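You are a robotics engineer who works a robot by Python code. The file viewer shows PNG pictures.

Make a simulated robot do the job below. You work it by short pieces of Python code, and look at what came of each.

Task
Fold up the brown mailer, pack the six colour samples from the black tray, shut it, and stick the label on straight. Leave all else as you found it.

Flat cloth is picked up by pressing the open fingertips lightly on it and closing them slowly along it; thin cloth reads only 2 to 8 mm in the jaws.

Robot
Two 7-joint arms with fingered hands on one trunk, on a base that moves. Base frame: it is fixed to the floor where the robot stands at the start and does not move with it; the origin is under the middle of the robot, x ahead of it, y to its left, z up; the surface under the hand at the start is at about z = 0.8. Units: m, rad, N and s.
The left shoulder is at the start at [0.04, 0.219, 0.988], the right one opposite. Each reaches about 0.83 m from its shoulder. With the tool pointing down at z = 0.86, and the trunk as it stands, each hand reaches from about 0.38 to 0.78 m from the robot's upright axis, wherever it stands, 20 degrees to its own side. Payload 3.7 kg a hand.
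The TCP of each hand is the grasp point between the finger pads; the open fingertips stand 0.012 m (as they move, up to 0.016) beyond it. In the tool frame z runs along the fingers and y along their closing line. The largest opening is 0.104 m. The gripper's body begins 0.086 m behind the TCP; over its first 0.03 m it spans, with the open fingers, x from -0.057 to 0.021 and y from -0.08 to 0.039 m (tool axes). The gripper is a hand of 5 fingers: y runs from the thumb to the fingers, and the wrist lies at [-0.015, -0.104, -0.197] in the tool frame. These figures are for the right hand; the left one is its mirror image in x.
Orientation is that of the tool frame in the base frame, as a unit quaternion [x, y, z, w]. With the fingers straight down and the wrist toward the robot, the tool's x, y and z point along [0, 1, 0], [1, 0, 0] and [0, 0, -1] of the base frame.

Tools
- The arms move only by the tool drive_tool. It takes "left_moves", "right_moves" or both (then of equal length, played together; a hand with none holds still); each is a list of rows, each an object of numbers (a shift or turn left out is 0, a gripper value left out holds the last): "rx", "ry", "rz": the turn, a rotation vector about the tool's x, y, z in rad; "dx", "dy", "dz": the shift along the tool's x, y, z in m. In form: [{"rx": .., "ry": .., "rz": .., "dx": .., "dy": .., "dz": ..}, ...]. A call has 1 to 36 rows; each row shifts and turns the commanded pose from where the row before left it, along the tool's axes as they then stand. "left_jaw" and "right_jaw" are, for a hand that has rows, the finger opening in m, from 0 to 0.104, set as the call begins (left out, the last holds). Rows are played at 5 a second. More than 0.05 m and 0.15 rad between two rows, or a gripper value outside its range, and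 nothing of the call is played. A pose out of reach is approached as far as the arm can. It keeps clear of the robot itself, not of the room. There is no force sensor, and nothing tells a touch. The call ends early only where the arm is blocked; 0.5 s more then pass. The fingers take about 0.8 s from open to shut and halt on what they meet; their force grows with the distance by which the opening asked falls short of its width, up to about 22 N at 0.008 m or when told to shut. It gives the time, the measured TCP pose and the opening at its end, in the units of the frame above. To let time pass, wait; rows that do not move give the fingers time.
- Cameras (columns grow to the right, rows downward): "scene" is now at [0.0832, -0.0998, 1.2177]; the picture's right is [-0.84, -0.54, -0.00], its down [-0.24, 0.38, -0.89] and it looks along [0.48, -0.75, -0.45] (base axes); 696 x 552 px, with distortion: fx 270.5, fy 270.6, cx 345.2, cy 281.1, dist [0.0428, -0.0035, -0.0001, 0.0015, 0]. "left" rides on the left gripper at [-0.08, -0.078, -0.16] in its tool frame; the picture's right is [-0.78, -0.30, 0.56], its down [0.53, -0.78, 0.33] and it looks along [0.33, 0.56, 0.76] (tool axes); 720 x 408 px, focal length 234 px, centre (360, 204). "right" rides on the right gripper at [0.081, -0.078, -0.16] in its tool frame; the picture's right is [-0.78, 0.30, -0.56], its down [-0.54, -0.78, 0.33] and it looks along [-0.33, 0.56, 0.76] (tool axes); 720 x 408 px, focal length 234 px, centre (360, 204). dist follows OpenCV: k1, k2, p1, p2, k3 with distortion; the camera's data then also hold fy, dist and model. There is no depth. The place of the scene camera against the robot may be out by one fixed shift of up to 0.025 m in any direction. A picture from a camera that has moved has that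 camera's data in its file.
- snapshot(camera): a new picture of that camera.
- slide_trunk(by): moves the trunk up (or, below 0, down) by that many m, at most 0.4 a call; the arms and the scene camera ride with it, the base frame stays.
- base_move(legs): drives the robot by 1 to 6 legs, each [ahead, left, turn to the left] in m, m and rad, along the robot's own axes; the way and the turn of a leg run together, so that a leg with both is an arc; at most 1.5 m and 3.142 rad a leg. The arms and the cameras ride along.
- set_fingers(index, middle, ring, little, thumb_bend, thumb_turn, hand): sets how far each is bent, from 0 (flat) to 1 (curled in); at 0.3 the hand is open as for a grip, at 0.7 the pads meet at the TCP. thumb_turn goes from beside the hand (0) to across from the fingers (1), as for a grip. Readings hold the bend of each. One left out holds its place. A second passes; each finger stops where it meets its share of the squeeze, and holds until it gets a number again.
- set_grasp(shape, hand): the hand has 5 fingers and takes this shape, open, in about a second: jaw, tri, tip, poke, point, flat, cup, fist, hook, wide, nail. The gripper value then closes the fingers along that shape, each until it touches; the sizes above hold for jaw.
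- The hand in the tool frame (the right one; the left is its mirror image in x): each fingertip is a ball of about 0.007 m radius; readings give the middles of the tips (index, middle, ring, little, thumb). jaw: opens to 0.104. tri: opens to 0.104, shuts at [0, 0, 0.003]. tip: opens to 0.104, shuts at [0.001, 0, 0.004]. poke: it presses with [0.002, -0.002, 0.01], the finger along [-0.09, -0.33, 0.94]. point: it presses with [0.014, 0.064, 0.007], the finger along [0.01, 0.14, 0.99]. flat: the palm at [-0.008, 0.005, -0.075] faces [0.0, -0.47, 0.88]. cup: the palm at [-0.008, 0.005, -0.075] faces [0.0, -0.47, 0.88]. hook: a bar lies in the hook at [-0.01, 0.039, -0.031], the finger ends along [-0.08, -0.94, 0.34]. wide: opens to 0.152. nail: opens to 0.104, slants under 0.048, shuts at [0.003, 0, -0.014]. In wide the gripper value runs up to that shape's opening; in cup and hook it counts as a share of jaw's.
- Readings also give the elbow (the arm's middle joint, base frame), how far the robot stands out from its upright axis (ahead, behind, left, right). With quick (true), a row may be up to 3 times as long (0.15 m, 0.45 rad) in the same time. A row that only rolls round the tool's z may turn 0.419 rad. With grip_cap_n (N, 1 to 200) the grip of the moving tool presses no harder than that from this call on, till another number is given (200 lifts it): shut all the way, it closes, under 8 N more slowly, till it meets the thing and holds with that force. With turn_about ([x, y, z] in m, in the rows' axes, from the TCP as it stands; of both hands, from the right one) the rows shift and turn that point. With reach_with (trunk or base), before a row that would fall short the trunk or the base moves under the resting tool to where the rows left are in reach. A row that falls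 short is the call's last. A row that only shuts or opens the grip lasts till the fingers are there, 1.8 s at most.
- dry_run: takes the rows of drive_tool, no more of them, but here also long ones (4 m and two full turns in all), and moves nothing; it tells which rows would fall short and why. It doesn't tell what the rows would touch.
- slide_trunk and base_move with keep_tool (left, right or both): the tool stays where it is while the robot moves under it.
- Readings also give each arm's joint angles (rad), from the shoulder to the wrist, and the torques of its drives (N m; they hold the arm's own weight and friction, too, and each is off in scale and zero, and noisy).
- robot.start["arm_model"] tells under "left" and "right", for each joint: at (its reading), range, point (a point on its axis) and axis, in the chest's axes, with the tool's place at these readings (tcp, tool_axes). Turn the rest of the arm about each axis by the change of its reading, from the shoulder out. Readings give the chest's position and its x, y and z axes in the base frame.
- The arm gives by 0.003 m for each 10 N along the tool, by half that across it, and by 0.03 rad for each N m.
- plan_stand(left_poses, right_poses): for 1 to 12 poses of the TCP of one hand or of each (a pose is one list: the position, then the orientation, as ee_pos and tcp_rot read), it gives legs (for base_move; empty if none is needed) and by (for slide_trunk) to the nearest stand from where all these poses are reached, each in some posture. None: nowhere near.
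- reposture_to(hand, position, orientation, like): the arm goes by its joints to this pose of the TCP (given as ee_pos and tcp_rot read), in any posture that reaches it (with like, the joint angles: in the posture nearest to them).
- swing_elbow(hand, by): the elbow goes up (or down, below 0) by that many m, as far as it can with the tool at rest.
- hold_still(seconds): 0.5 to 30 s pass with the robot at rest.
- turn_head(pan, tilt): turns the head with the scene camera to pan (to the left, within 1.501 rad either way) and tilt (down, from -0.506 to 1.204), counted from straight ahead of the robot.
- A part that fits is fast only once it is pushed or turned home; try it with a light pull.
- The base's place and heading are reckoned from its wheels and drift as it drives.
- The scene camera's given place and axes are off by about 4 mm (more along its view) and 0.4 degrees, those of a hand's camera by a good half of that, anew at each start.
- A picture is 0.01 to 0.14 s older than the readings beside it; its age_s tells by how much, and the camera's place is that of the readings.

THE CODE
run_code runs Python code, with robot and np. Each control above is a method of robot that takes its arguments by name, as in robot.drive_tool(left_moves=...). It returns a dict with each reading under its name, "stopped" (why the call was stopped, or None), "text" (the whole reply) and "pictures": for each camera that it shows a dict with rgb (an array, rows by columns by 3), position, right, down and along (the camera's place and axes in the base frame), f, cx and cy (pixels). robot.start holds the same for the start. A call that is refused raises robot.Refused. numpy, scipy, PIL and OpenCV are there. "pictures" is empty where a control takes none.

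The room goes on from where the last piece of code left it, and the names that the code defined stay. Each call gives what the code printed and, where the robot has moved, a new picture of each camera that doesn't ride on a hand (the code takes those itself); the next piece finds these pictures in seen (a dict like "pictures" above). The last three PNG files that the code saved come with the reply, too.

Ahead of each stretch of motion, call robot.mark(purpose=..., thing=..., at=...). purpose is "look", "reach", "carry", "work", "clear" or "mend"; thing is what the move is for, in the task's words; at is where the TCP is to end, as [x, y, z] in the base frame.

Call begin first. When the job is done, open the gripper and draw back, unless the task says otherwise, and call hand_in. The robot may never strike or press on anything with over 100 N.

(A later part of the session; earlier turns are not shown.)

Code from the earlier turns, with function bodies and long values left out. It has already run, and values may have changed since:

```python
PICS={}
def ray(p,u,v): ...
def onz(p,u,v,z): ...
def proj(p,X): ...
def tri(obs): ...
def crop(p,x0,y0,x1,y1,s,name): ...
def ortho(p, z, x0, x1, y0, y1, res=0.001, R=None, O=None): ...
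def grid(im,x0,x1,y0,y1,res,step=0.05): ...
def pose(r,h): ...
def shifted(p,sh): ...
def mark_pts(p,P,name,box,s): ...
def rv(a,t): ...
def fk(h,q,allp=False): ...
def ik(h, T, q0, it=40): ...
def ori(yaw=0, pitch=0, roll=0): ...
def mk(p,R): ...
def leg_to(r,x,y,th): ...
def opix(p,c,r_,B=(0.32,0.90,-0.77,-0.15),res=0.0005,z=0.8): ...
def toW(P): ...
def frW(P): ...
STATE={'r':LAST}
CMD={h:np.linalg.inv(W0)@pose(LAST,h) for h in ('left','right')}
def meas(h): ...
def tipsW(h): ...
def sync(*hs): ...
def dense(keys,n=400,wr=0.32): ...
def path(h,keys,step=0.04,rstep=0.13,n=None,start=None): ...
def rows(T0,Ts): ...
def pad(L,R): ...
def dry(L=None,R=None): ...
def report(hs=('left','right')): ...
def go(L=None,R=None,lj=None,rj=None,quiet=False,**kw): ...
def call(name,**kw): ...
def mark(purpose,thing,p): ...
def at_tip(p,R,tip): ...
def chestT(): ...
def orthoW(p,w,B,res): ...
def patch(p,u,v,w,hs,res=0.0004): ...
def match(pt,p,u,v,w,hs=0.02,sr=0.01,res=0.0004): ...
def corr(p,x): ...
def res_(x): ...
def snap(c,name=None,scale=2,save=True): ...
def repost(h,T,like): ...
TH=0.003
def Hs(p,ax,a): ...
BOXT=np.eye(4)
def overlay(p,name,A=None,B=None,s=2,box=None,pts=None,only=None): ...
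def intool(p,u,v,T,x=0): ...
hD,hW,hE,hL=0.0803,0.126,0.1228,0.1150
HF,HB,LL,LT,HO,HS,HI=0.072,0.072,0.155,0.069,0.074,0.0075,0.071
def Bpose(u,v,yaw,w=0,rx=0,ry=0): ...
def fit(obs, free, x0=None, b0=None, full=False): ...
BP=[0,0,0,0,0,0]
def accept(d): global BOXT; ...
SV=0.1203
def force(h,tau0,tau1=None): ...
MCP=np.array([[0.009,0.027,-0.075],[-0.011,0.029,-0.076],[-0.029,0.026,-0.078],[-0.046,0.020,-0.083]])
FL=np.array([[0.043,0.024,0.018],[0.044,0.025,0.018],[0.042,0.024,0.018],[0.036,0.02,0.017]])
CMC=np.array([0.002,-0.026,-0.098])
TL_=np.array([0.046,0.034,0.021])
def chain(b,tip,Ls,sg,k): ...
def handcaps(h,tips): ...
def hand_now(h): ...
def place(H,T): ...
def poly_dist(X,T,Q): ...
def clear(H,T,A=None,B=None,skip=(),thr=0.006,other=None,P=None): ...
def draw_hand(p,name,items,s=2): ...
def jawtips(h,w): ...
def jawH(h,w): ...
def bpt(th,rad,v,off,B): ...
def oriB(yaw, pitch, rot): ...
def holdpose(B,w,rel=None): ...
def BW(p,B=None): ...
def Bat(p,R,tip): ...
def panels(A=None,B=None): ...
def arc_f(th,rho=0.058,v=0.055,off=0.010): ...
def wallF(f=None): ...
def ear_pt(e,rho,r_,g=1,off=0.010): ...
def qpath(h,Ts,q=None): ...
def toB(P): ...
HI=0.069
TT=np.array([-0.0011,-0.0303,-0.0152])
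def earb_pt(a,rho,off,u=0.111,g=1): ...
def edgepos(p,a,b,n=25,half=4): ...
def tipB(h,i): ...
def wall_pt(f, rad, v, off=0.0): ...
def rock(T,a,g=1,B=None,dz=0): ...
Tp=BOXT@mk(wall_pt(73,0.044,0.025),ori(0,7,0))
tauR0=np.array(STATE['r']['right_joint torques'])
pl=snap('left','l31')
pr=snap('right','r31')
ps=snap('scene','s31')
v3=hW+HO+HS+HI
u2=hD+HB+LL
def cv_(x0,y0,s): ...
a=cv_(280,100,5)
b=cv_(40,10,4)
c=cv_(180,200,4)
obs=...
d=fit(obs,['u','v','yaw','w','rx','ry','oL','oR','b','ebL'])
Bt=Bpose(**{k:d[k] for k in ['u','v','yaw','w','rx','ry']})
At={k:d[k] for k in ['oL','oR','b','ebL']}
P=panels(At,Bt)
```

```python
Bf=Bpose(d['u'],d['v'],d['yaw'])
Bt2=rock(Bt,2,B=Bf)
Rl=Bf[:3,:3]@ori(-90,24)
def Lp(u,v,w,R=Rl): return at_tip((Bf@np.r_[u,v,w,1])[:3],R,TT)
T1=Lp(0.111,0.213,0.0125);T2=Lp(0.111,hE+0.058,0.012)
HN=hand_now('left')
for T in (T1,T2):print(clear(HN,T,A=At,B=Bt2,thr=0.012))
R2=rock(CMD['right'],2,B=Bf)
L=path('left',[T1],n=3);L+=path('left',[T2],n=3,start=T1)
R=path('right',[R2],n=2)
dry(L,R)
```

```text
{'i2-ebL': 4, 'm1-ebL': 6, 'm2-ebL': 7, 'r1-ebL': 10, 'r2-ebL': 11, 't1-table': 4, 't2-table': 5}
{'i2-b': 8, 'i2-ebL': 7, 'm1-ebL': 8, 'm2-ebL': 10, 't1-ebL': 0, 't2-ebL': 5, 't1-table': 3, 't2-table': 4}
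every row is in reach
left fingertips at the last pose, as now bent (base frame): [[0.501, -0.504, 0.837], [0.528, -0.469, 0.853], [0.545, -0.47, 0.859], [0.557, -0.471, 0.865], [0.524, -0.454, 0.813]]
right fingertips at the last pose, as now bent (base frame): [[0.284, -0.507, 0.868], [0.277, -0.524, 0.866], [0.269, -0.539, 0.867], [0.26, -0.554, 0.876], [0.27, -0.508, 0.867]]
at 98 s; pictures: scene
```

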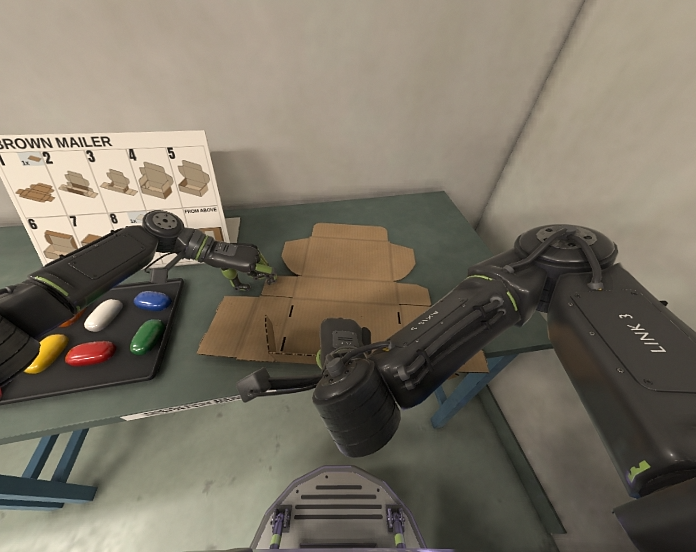

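```python
T2=Lp(0.111,hE+0.061,0.0115)
L=path('left',[T1],n=3);L+=path('left',[T2],n=2,start=T1)
mark('reach','brown mailer, back left ear',T2[:3,3])
go(L,R)
pl=snap('left','l32');pr=snap('right','r32')
crop(pl,280,100,520,340,4,'a');crop(pr,140,0,380,140,5,'b')
```

```text
left pos [0.1098 0.1093 0.0093] err mm [ 0.8 -0.2 -0.6] rot 0.009 w 0.045 q [ 1.06  0.63 -1.17  1.05  2.25 -1.22 -1.54] elb [-0.11  0.4   0.2 ]
   tips [[104.6, 89.2, 34.2], [122.3, 129.8, 50.2], [139.3, 132.5, 57.0], [151.7, 134.3, 62.7], [114.8, 143.0, 10.0]]
right pos [-0.1137  0.0227  0.0678] err mm [-0.8  0.3  1.9] rot 0.009 w 0.0 q [ 1.42  0.26 -1.79  2.42  0.56 -1.84  2.17] elb [-0.13 -0.27  0.27]
   tips [[-106.2, 29.8, 66.0], [-108.9, 11.3, 64.3], [-113.1, -4.6, 65.6], [-117.4, -21.5, 73.4], [-119.8, 24.9, 64.0]]
at 99 s; pictures: scene, r32.png, a.png, b.png
```

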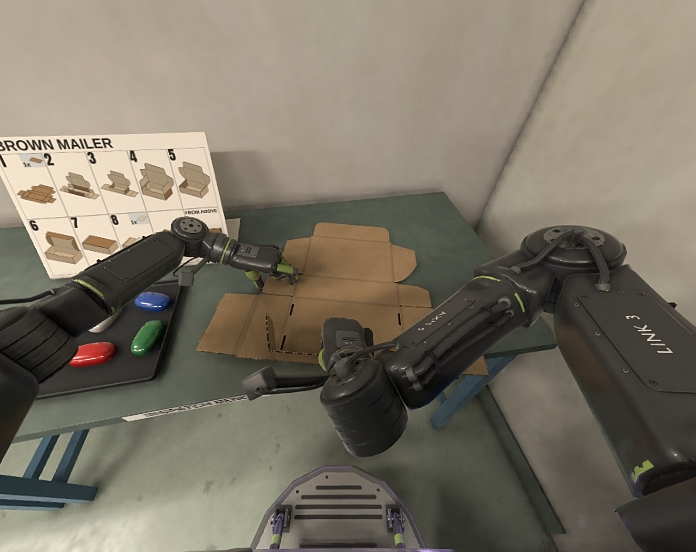

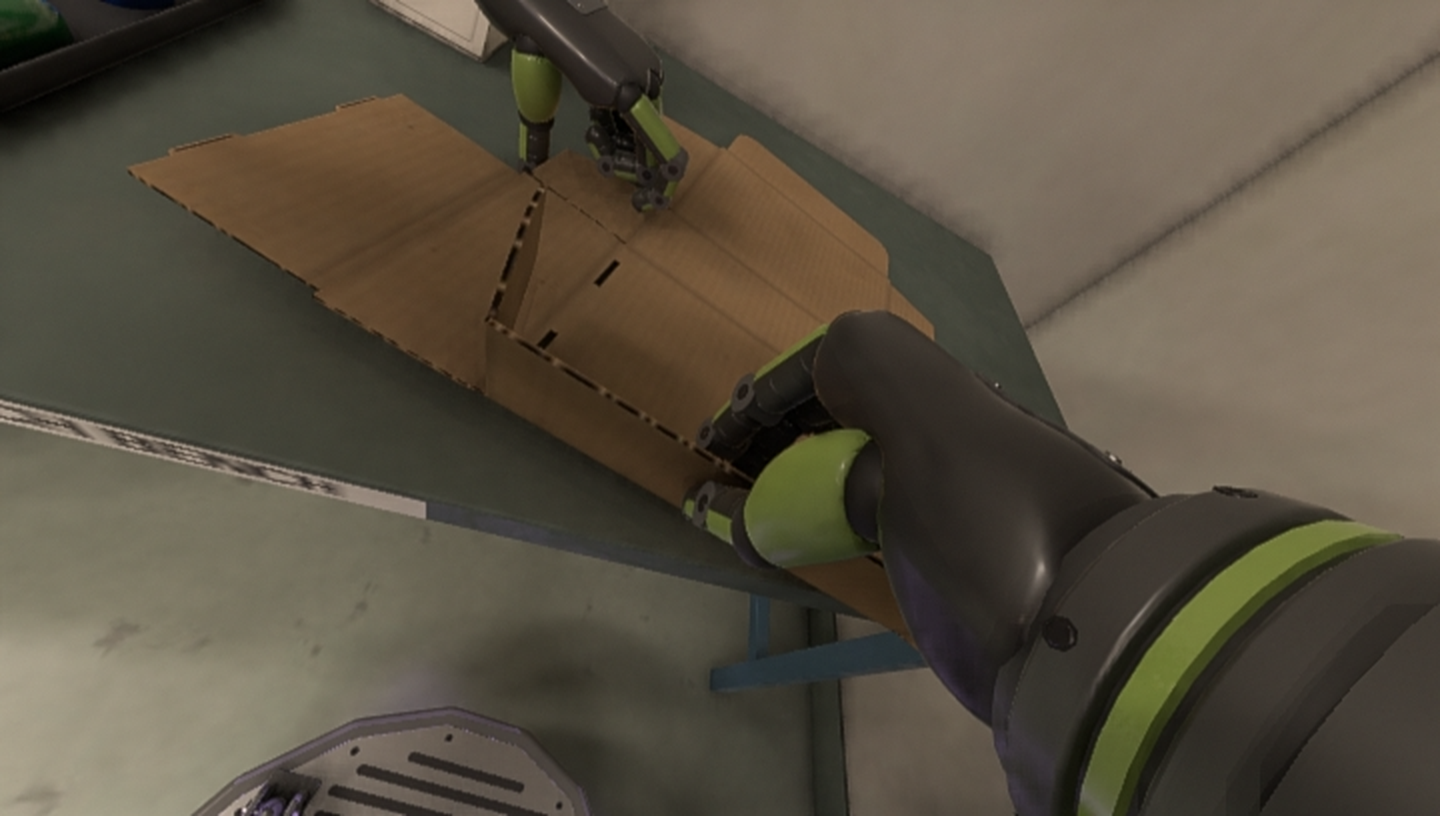

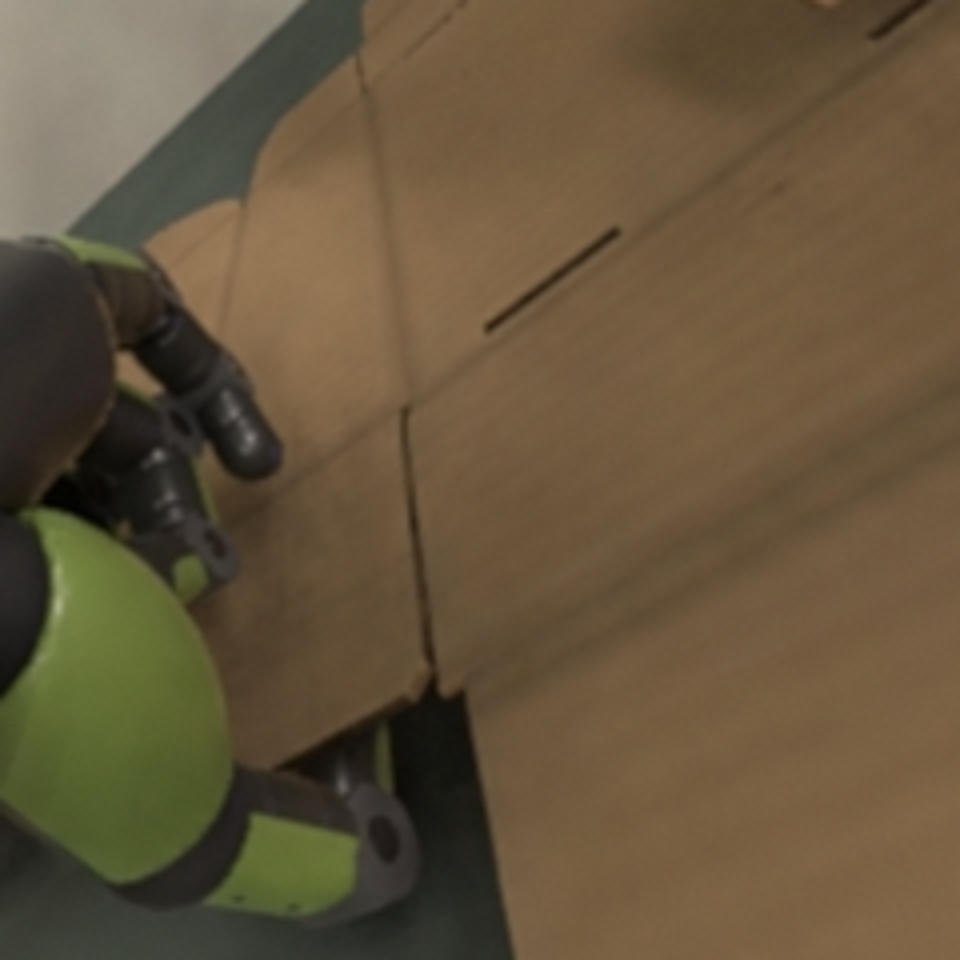

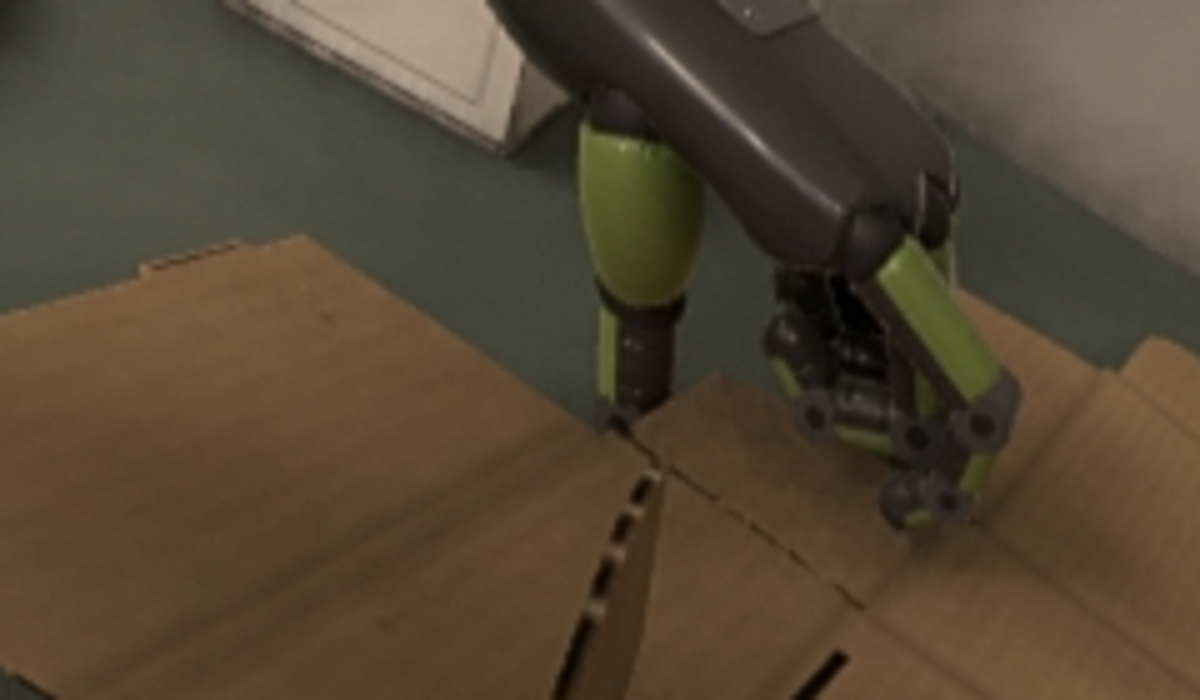

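```python
Tdn=mk([-0.1125,0.0255,0.0435],Tp[:3,:3])
mark('work','brown mailer, back left ear',Tdn[:3,3])
go(R=path('right',[Tdn],n=4))
print(force('right',tauR0))
pl=snap('left','l33');pr=snap('right','r33');ps=snap('scene','s33',save=False)
overlay(pl,'l33',B=Bf,A={'ebL':15});overlay(pr,'r33',B=Bf,A={'ebL':15});overlay(ps,'s33',B=Bf,A={'ebL':15},s=4,box=(180,200,500,400))
```

```text
right pos [-0.1122  0.0272  0.0454] err mm [0.3 1.7 1.9] rot 0.007 w 0.0 q [ 1.46  0.13 -1.87  2.32  0.65 -1.89  2.18] elb [-0.12 -0.23  0.28]
   tips [[-104.8, 33.9, 42.3], [-107.5, 15.3, 43.6], [-112.4, -0.4, 45.5], [-115.7, -15.6, 57.9], [-118.4, 28.8, 41.5]]
[-0.235  -0.4536 -0.981 ]
at 100 s; pictures: scene, l33.png, r33.png, s33.png
```

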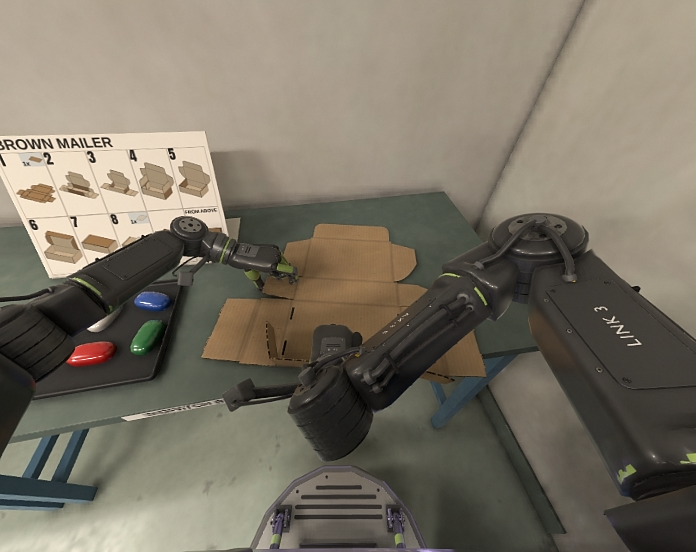

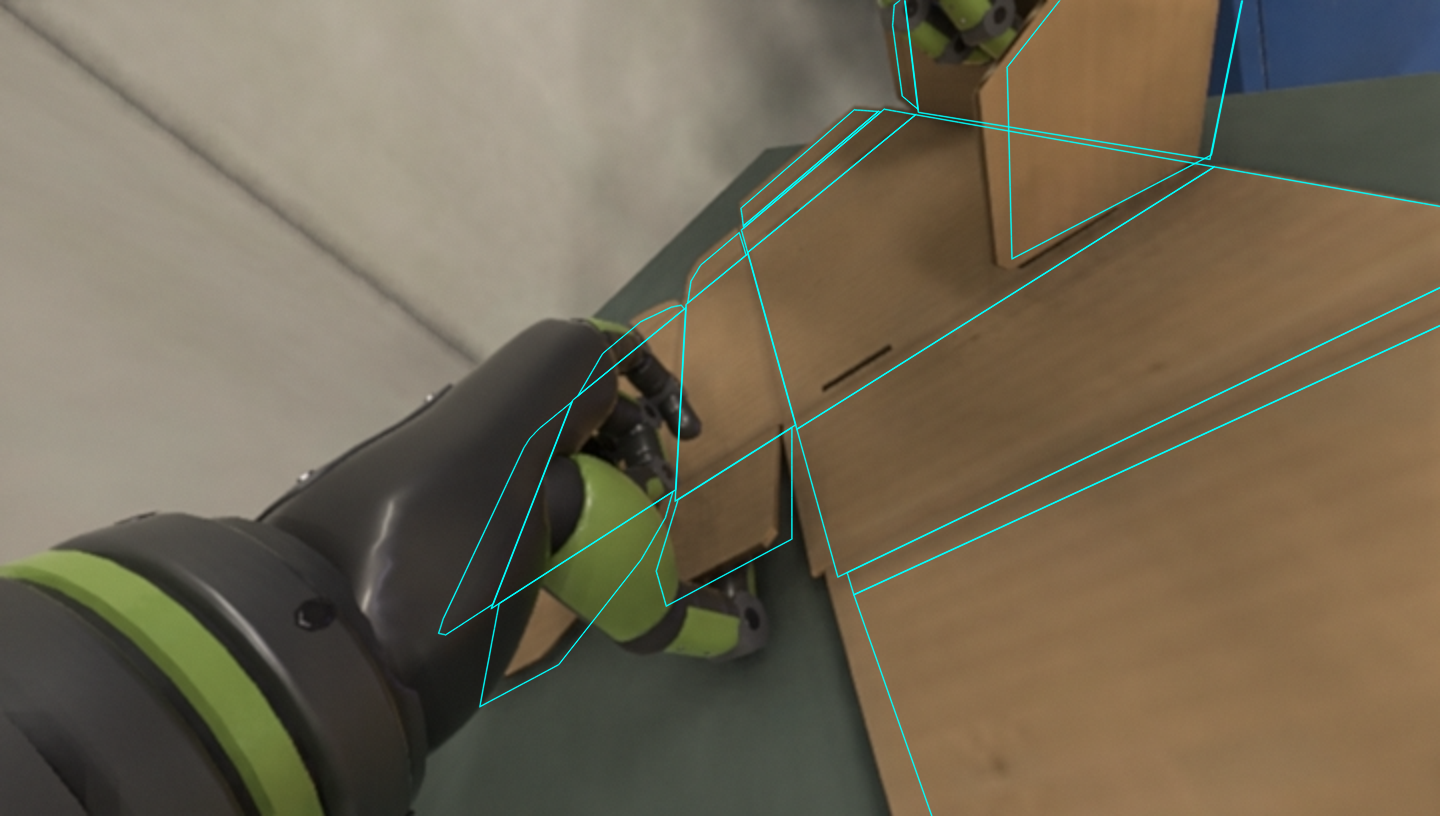

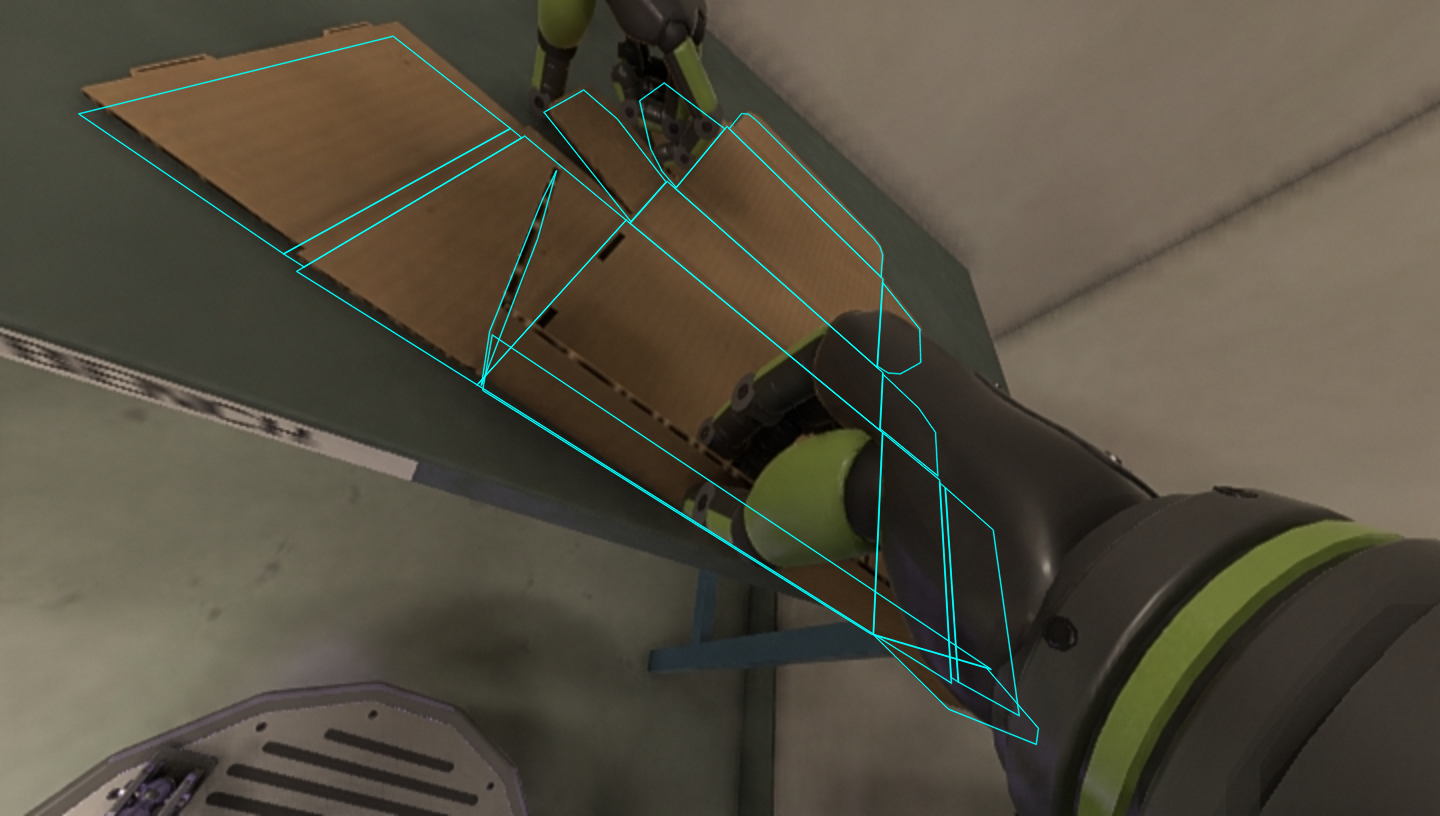

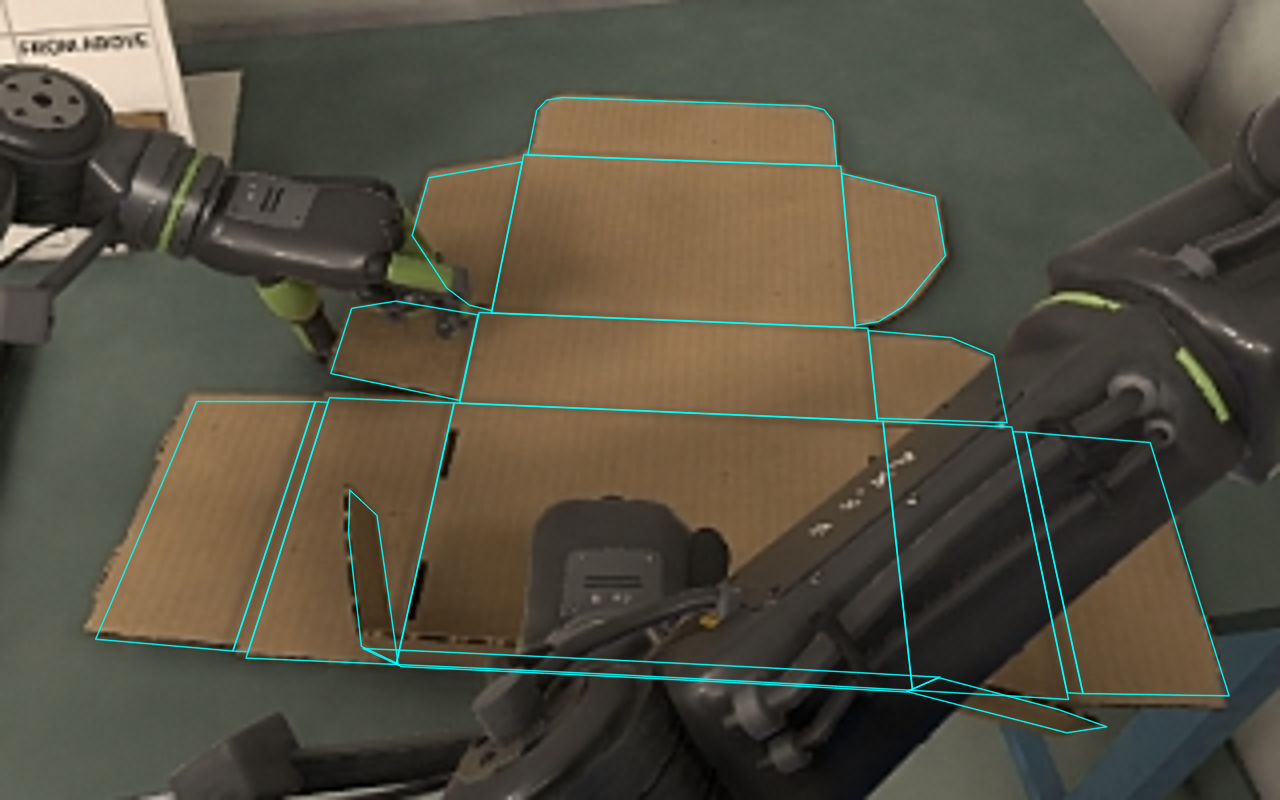

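```python
accept({'u':-0.0295,'v':-0.0150,'yaw':-11.3,'f':76})
Tdn2=Tdn.copy();Tdn2[2,3]=0.0365
go(R=path('right',[Tdn2],n=2))
print(force('right',tauR0))
def Lear(a,rho=0.060,off=0.010,pitch=24): return Bat(earb_pt(a,rho,off),ori(-90,pitch),TT)
keys=[Lear(a) for a in range(30,101,10)]
for a,T in zip(range(30,101,10),keys):print(a,clear(HN,T,A={'ebL':a},thr=0.008,other=(hand_now('right'),Tdn2)))
for a in (120,135,146):print(a,clear(HN,Lear(a),A={'ebL':a},thr=0.008,other=(hand_now('right'),Tdn2)))
dry(path('left',keys+[Lear(a) for a in (110,120,130,140,146)],step=0.014))
```

```text
right pos [-0.1129  0.0259  0.0429] err mm [-0.4  0.4  6.4] rot 0.01 w 0.0 q [ 1.46  0.13 -1.88  2.32  0.64 -1.88  2.18] elb [-0.12 -0.23  0.28]
   tips [[-105.8, 31.9, 41.1], [-109.3, 13.8, 40.2], [-112.9, -1.6, 44.0], [-116.4, -16.9, 55.4], [-119.1, 27.4, 38.9]]
[  3.4238   2.3386 -12.4019]
30 {'t1-ebL': 7, 't2-ebL': 3}
40 {'t2-ebL': 3}
50 {'t2-ebL': 2}
60 {'t2-ebL': 2}
70 {'t2-ebL': 1}
80 {'t2-ebL': 1}
90 {'t2-ebL': 0}
100 {'t2-ebL': -1}
120 {'t2-ebL': -2}
135 {'t2-ebL': -3}
146 {'t1-ebL': 7, 't2-ebL': -3}
every row is in reach
left fingertips at the last pose, as now bent (base frame): [[0.458, -0.596, 0.867], [0.485, -0.561, 0.884], [0.502, -0.562, 0.89], [0.514, -0.563, 0.896], [0.481, -0.547, 0.844]]
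at 101 s; pictures: scene
```

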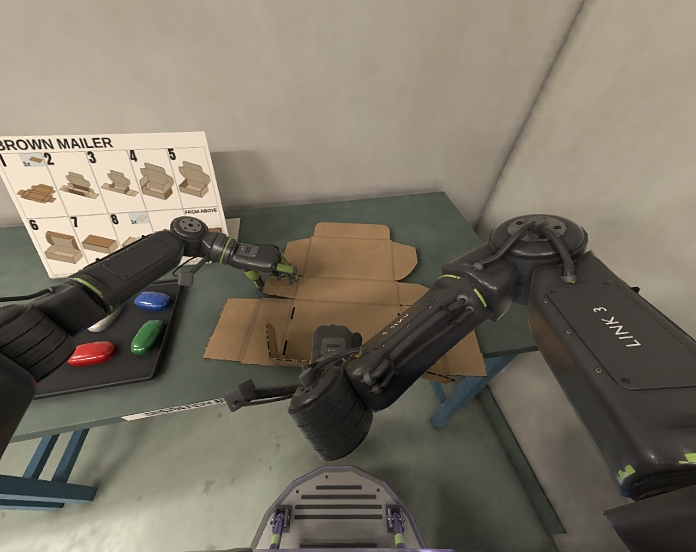

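```python
mark('work','brown mailer, back left ear',Lear(144)[:3,3])
go(L=path('left',keys,step=0.014))
pl=snap('left','l34');pr=snap('right','r34');ps=snap('scene','s34',save=False)
overlay(pl,'l34',A={'ebL':100});overlay(pr,'r34',A={'ebL':100});overlay(ps,'s34',A={'ebL':100},s=4,box=(180,200,500,400))
```

```text
left pos [0.0981 0.0512 0.0577] err mm [ 0.3  1.5 -1.6] rot 0.005 w 0.0449 q [ 1.16  0.59 -1.23  1.2   2.24 -1.12 -1.34] elb [-0.09  0.39  0.21]
   tips [[92.6, 31.2, 82.6], [110.8, 71.5, 98.5], [127.8, 74.1, 105.3], [140.3, 75.8, 111.0], [103.4, 84.2, 58.6]]
at 104 s; pictures: scene, l34.png, r34.png, s34.png
```

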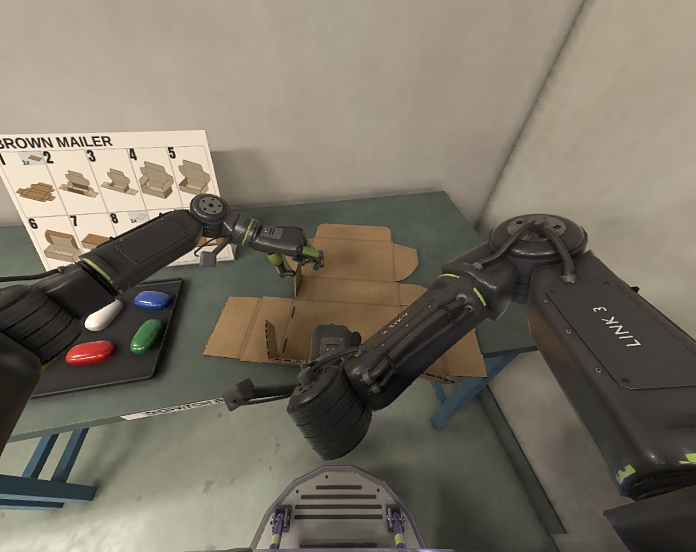

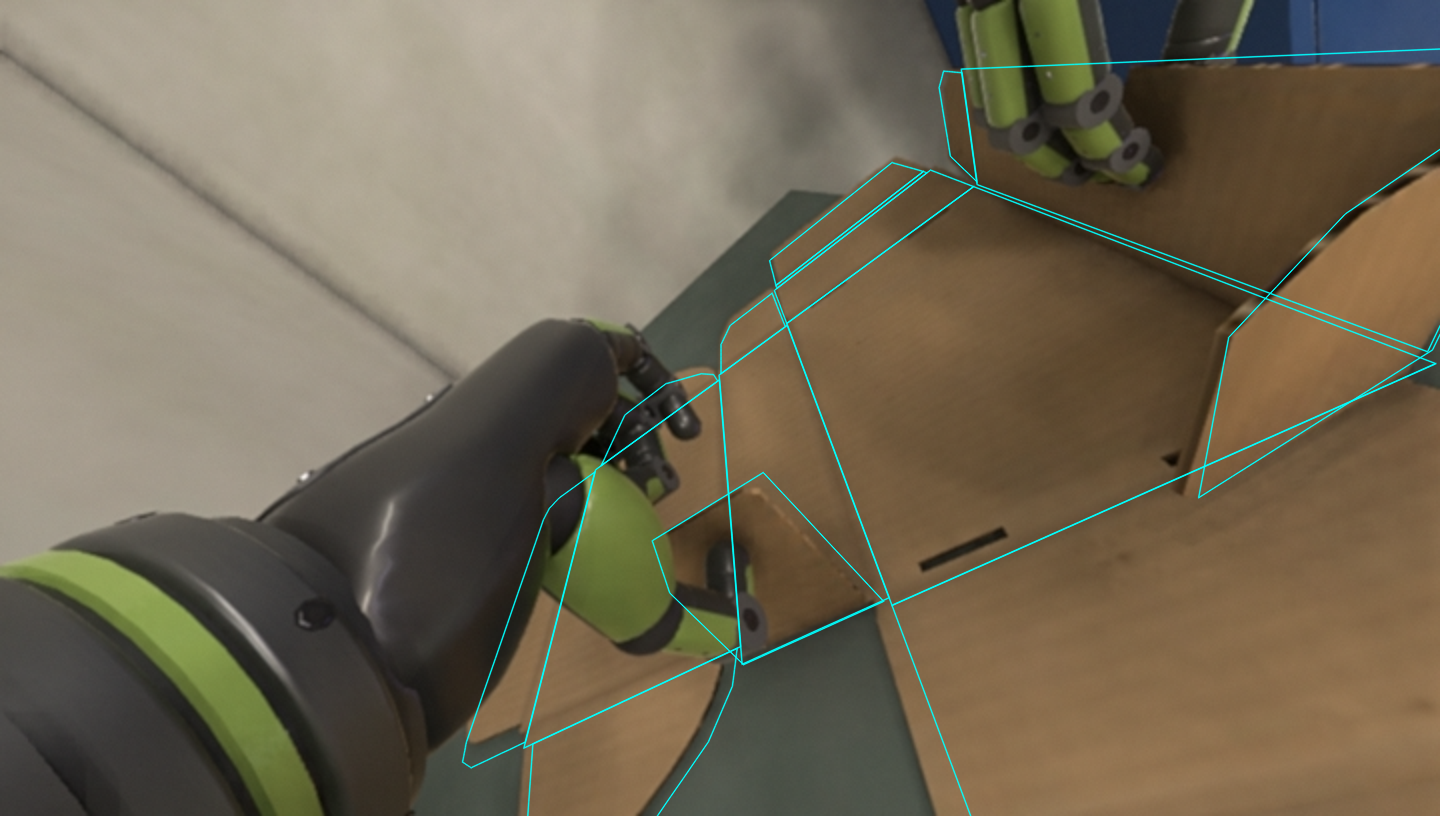

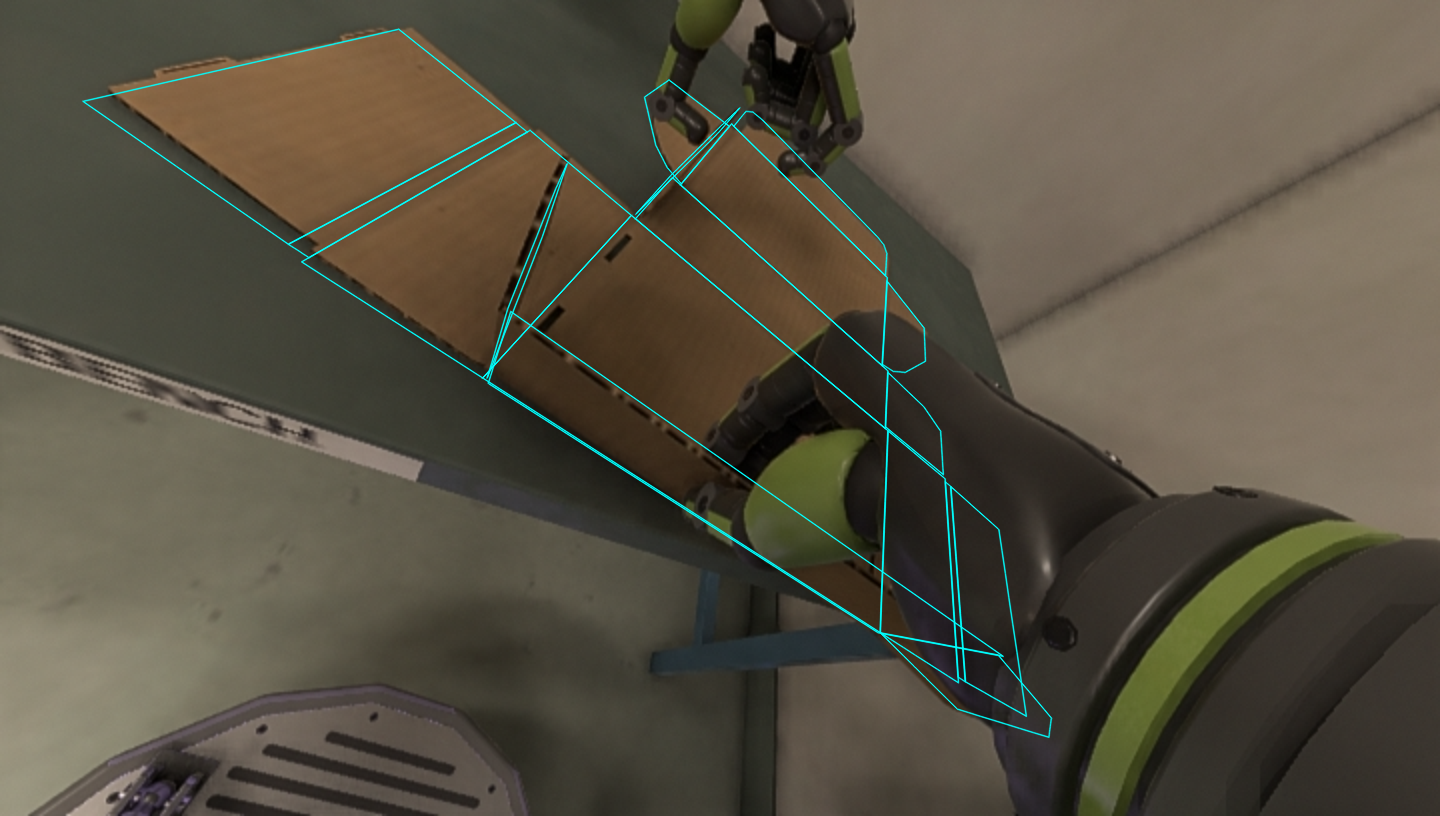

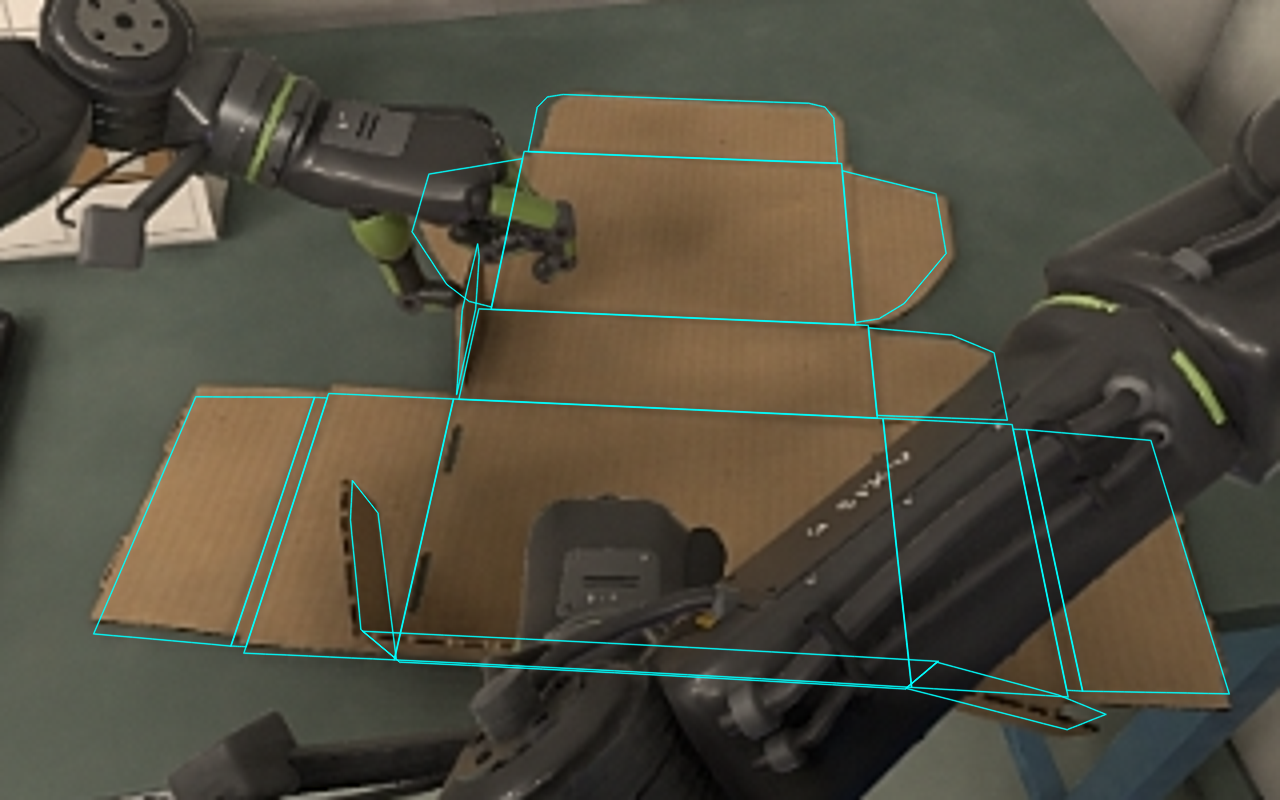

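```python
obs=[('l34','base',(0.0585,SV,TH),921,568),('l34','base',(0.0265,SV,TH),1005,532),
('r34','iL',(-0.0737,v3),108,90),('r34','iL',(0.0737,v3),412,29),('r34','oL',(-hD,hW+HO),314,249),('r34','base',(0.0585,SV,TH),629,237),('r34','base',(0.0265,SV,TH),608,259),
('s34','iL',(-0.0737,v3),*c(93,621)),('s34','iL',(0.0737,v3),*c(198,387)),('s34','iR',(-0.0737,-v3),*c(1228,708)),('s34','base',(0.0585,SV,TH),*c(457,426)),('s34','base',(0.0265,SV,TH),*c(449,472)),
('l34','ebL',(hD+0.003,hE+0.075),755,487)]
d=fit(obs,['u','v','yaw','w','ebL'],x0={'ebL':95})
```

```text
{'u': -0.0281, 'v': -0.0155, 'yaw': -12.8986, 'w': -0.0009, 'ebL': 94.9804} res [ 1.2 -0.2  1.  -0.2 -0.   1.   0.8  0.9 -1.4  0.5  0.6 -1.7 -0.2 -0.7
  1.  -1.3  1.5 -0.7 -0.3 -0.6  0.7 -1.3 -0.2 -1.2 -1.2  0.1]
at 104 s; pictures: none, as the robot has not moved
```

```python
accept({k:d[k] for k in ['u','v','yaw']})
print(MCP,CMC,FL,TL_)
FT=np.array([0.011,0.105,-0.02])
Tst=Bat([-0.01,0.30,0.085],ori(-90,3),FT)
K1=path('left',[Lear(a) for a in (110,120,130,138,144)],step=0.014)
K2=path('left',[Lear(a,0.062) for a in (130,115,100,85)]+[Lear(72,0.070,0.016),Bat([0.09,0.23,0.085],ori(-90,18),TT),Tst],step=0.03,start=K1[-1])
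for T in K2[3:]:print(np.round(T[:3,3],3),clear(HN,T,A={'ebL':73},thr=0.02))
dry(K1+K2)
```

```text
[[ 0.009  0.027 -0.075]
 [-0.011  0.029 -0.076]
 [-0.029  0.026 -0.078]
 [-0.046  0.02  -0.083]] [ 0.002 -0.026 -0.098] [[0.043 0.024 0.018]
 [0.044 0.025 0.018]
 [0.042 0.024 0.018]
 [0.036 0.02  0.017]] [0.046 0.034 0.021]
[0.108 0.109 0.067] {'i2-ebL': 14, 'm1-ebL': 16, 'm2-ebL': 18}
[0.106 0.136 0.077] {'i2-ebL': 19}
[0.104 0.165 0.08 ] {}
[0.1   0.193 0.08 ] {}
[0.095 0.221 0.079] {}
[0.088 0.25  0.078] {}
[0.081 0.277 0.077] {}
[0.072 0.304 0.074] {}
[0.063 0.331 0.071] {}
[0.052 0.357 0.066] {}
[0.042 0.383 0.06 ] {}
every row is in reach
left fingertips at the last pose, as now bent (base frame): [[0.499, -0.226, 0.875], [0.523, -0.199, 0.906], [0.539, -0.204, 0.914], [0.549, -0.207, 0.921], [0.525, -0.173, 0.872]]
at 104 s; pictures: scene
```

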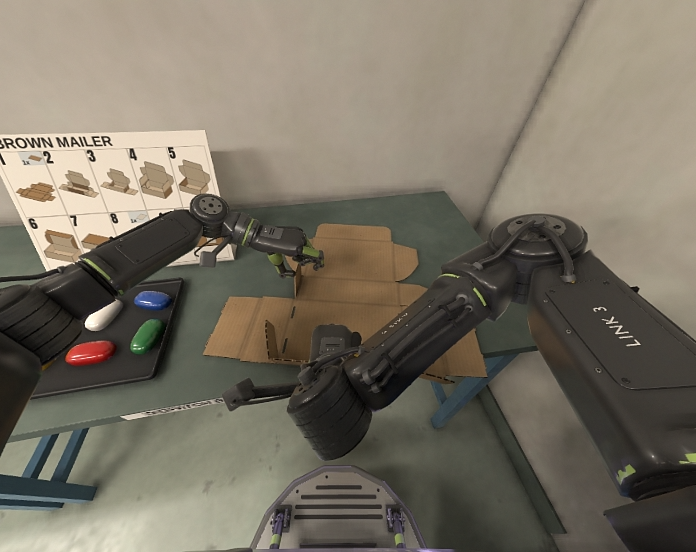

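```python
Tst=Bat([-0.01,0.295,0.095],ori(-90,3),FT)
K2=path('left',[Lear(a,0.062) for a in (130,115,100,85)]+[Lear(72,0.070,0.016),Bat([0.09,0.23,0.088],ori(-90,18),TT),Tst],step=0.035,start=K1[-1])
go(L=K1)
mark('reach','brown mailer, left side flap',Tst[:3,3])
go(L=K2)
r=call('set_grasp',shape='flat',hand='left')
print(r['left_fingertips'],r['left_bend'],r['left_gripper_width'])
pl=snap('left','l35');pr=snap('right','r35');ps=snap('scene','s35',save=False)
overlay(pl,'l35',A={'ebL':73});overlay(pr,'r35',A={'ebL':73});overlay(ps,'s35',A={'ebL':73},s=3,box=(0,160,500,420))
```

```text
left pos [0.0911 0.0037 0.0426] err mm [-0.3 -0.9  0.8] rot 0.007 w 0.0449 q [ 1.14  0.48 -1.24  1.15  2.2  -1.08 -1.34] elb [-0.09  0.36  0.2 ]
   tips [[85.3, -16.2, 67.5], [104.4, 23.7, 83.4], [121.5, 25.9, 90.2], [134.0, 27.3, 95.8], [97.4, 36.4, 43.9]]
left pos [0.0409 0.3777 0.0642] err mm [ 0.4 -0.2 -5.3] rot 0.012 w 0.045 q [ 1.17  1.23 -1.22  1.37  2.15 -1.5  -1.58] elb [-0.21  0.54  0.28]
   tips [[33.3, 350.6, 80.2], [50.4, 382.3, 110.3], [66.8, 381.8, 118.9], [78.8, 381.0, 125.6], [46.6, 407.9, 77.2]]
[[-0.0106, 0.0914, -0.0207], [0.011, 0.1003, -0.0131], [0.0318, 0.0891, -0.0154], [0.0557, 0.0676, -0.0279], [-0.0477, 0.052, -0.0458]] [0.04, 0.05, 0.08, 0.15, 0.34, 0.17] 0.0959
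at 109 s; pictures: scene, l35.png, r35.png, s35.png
```

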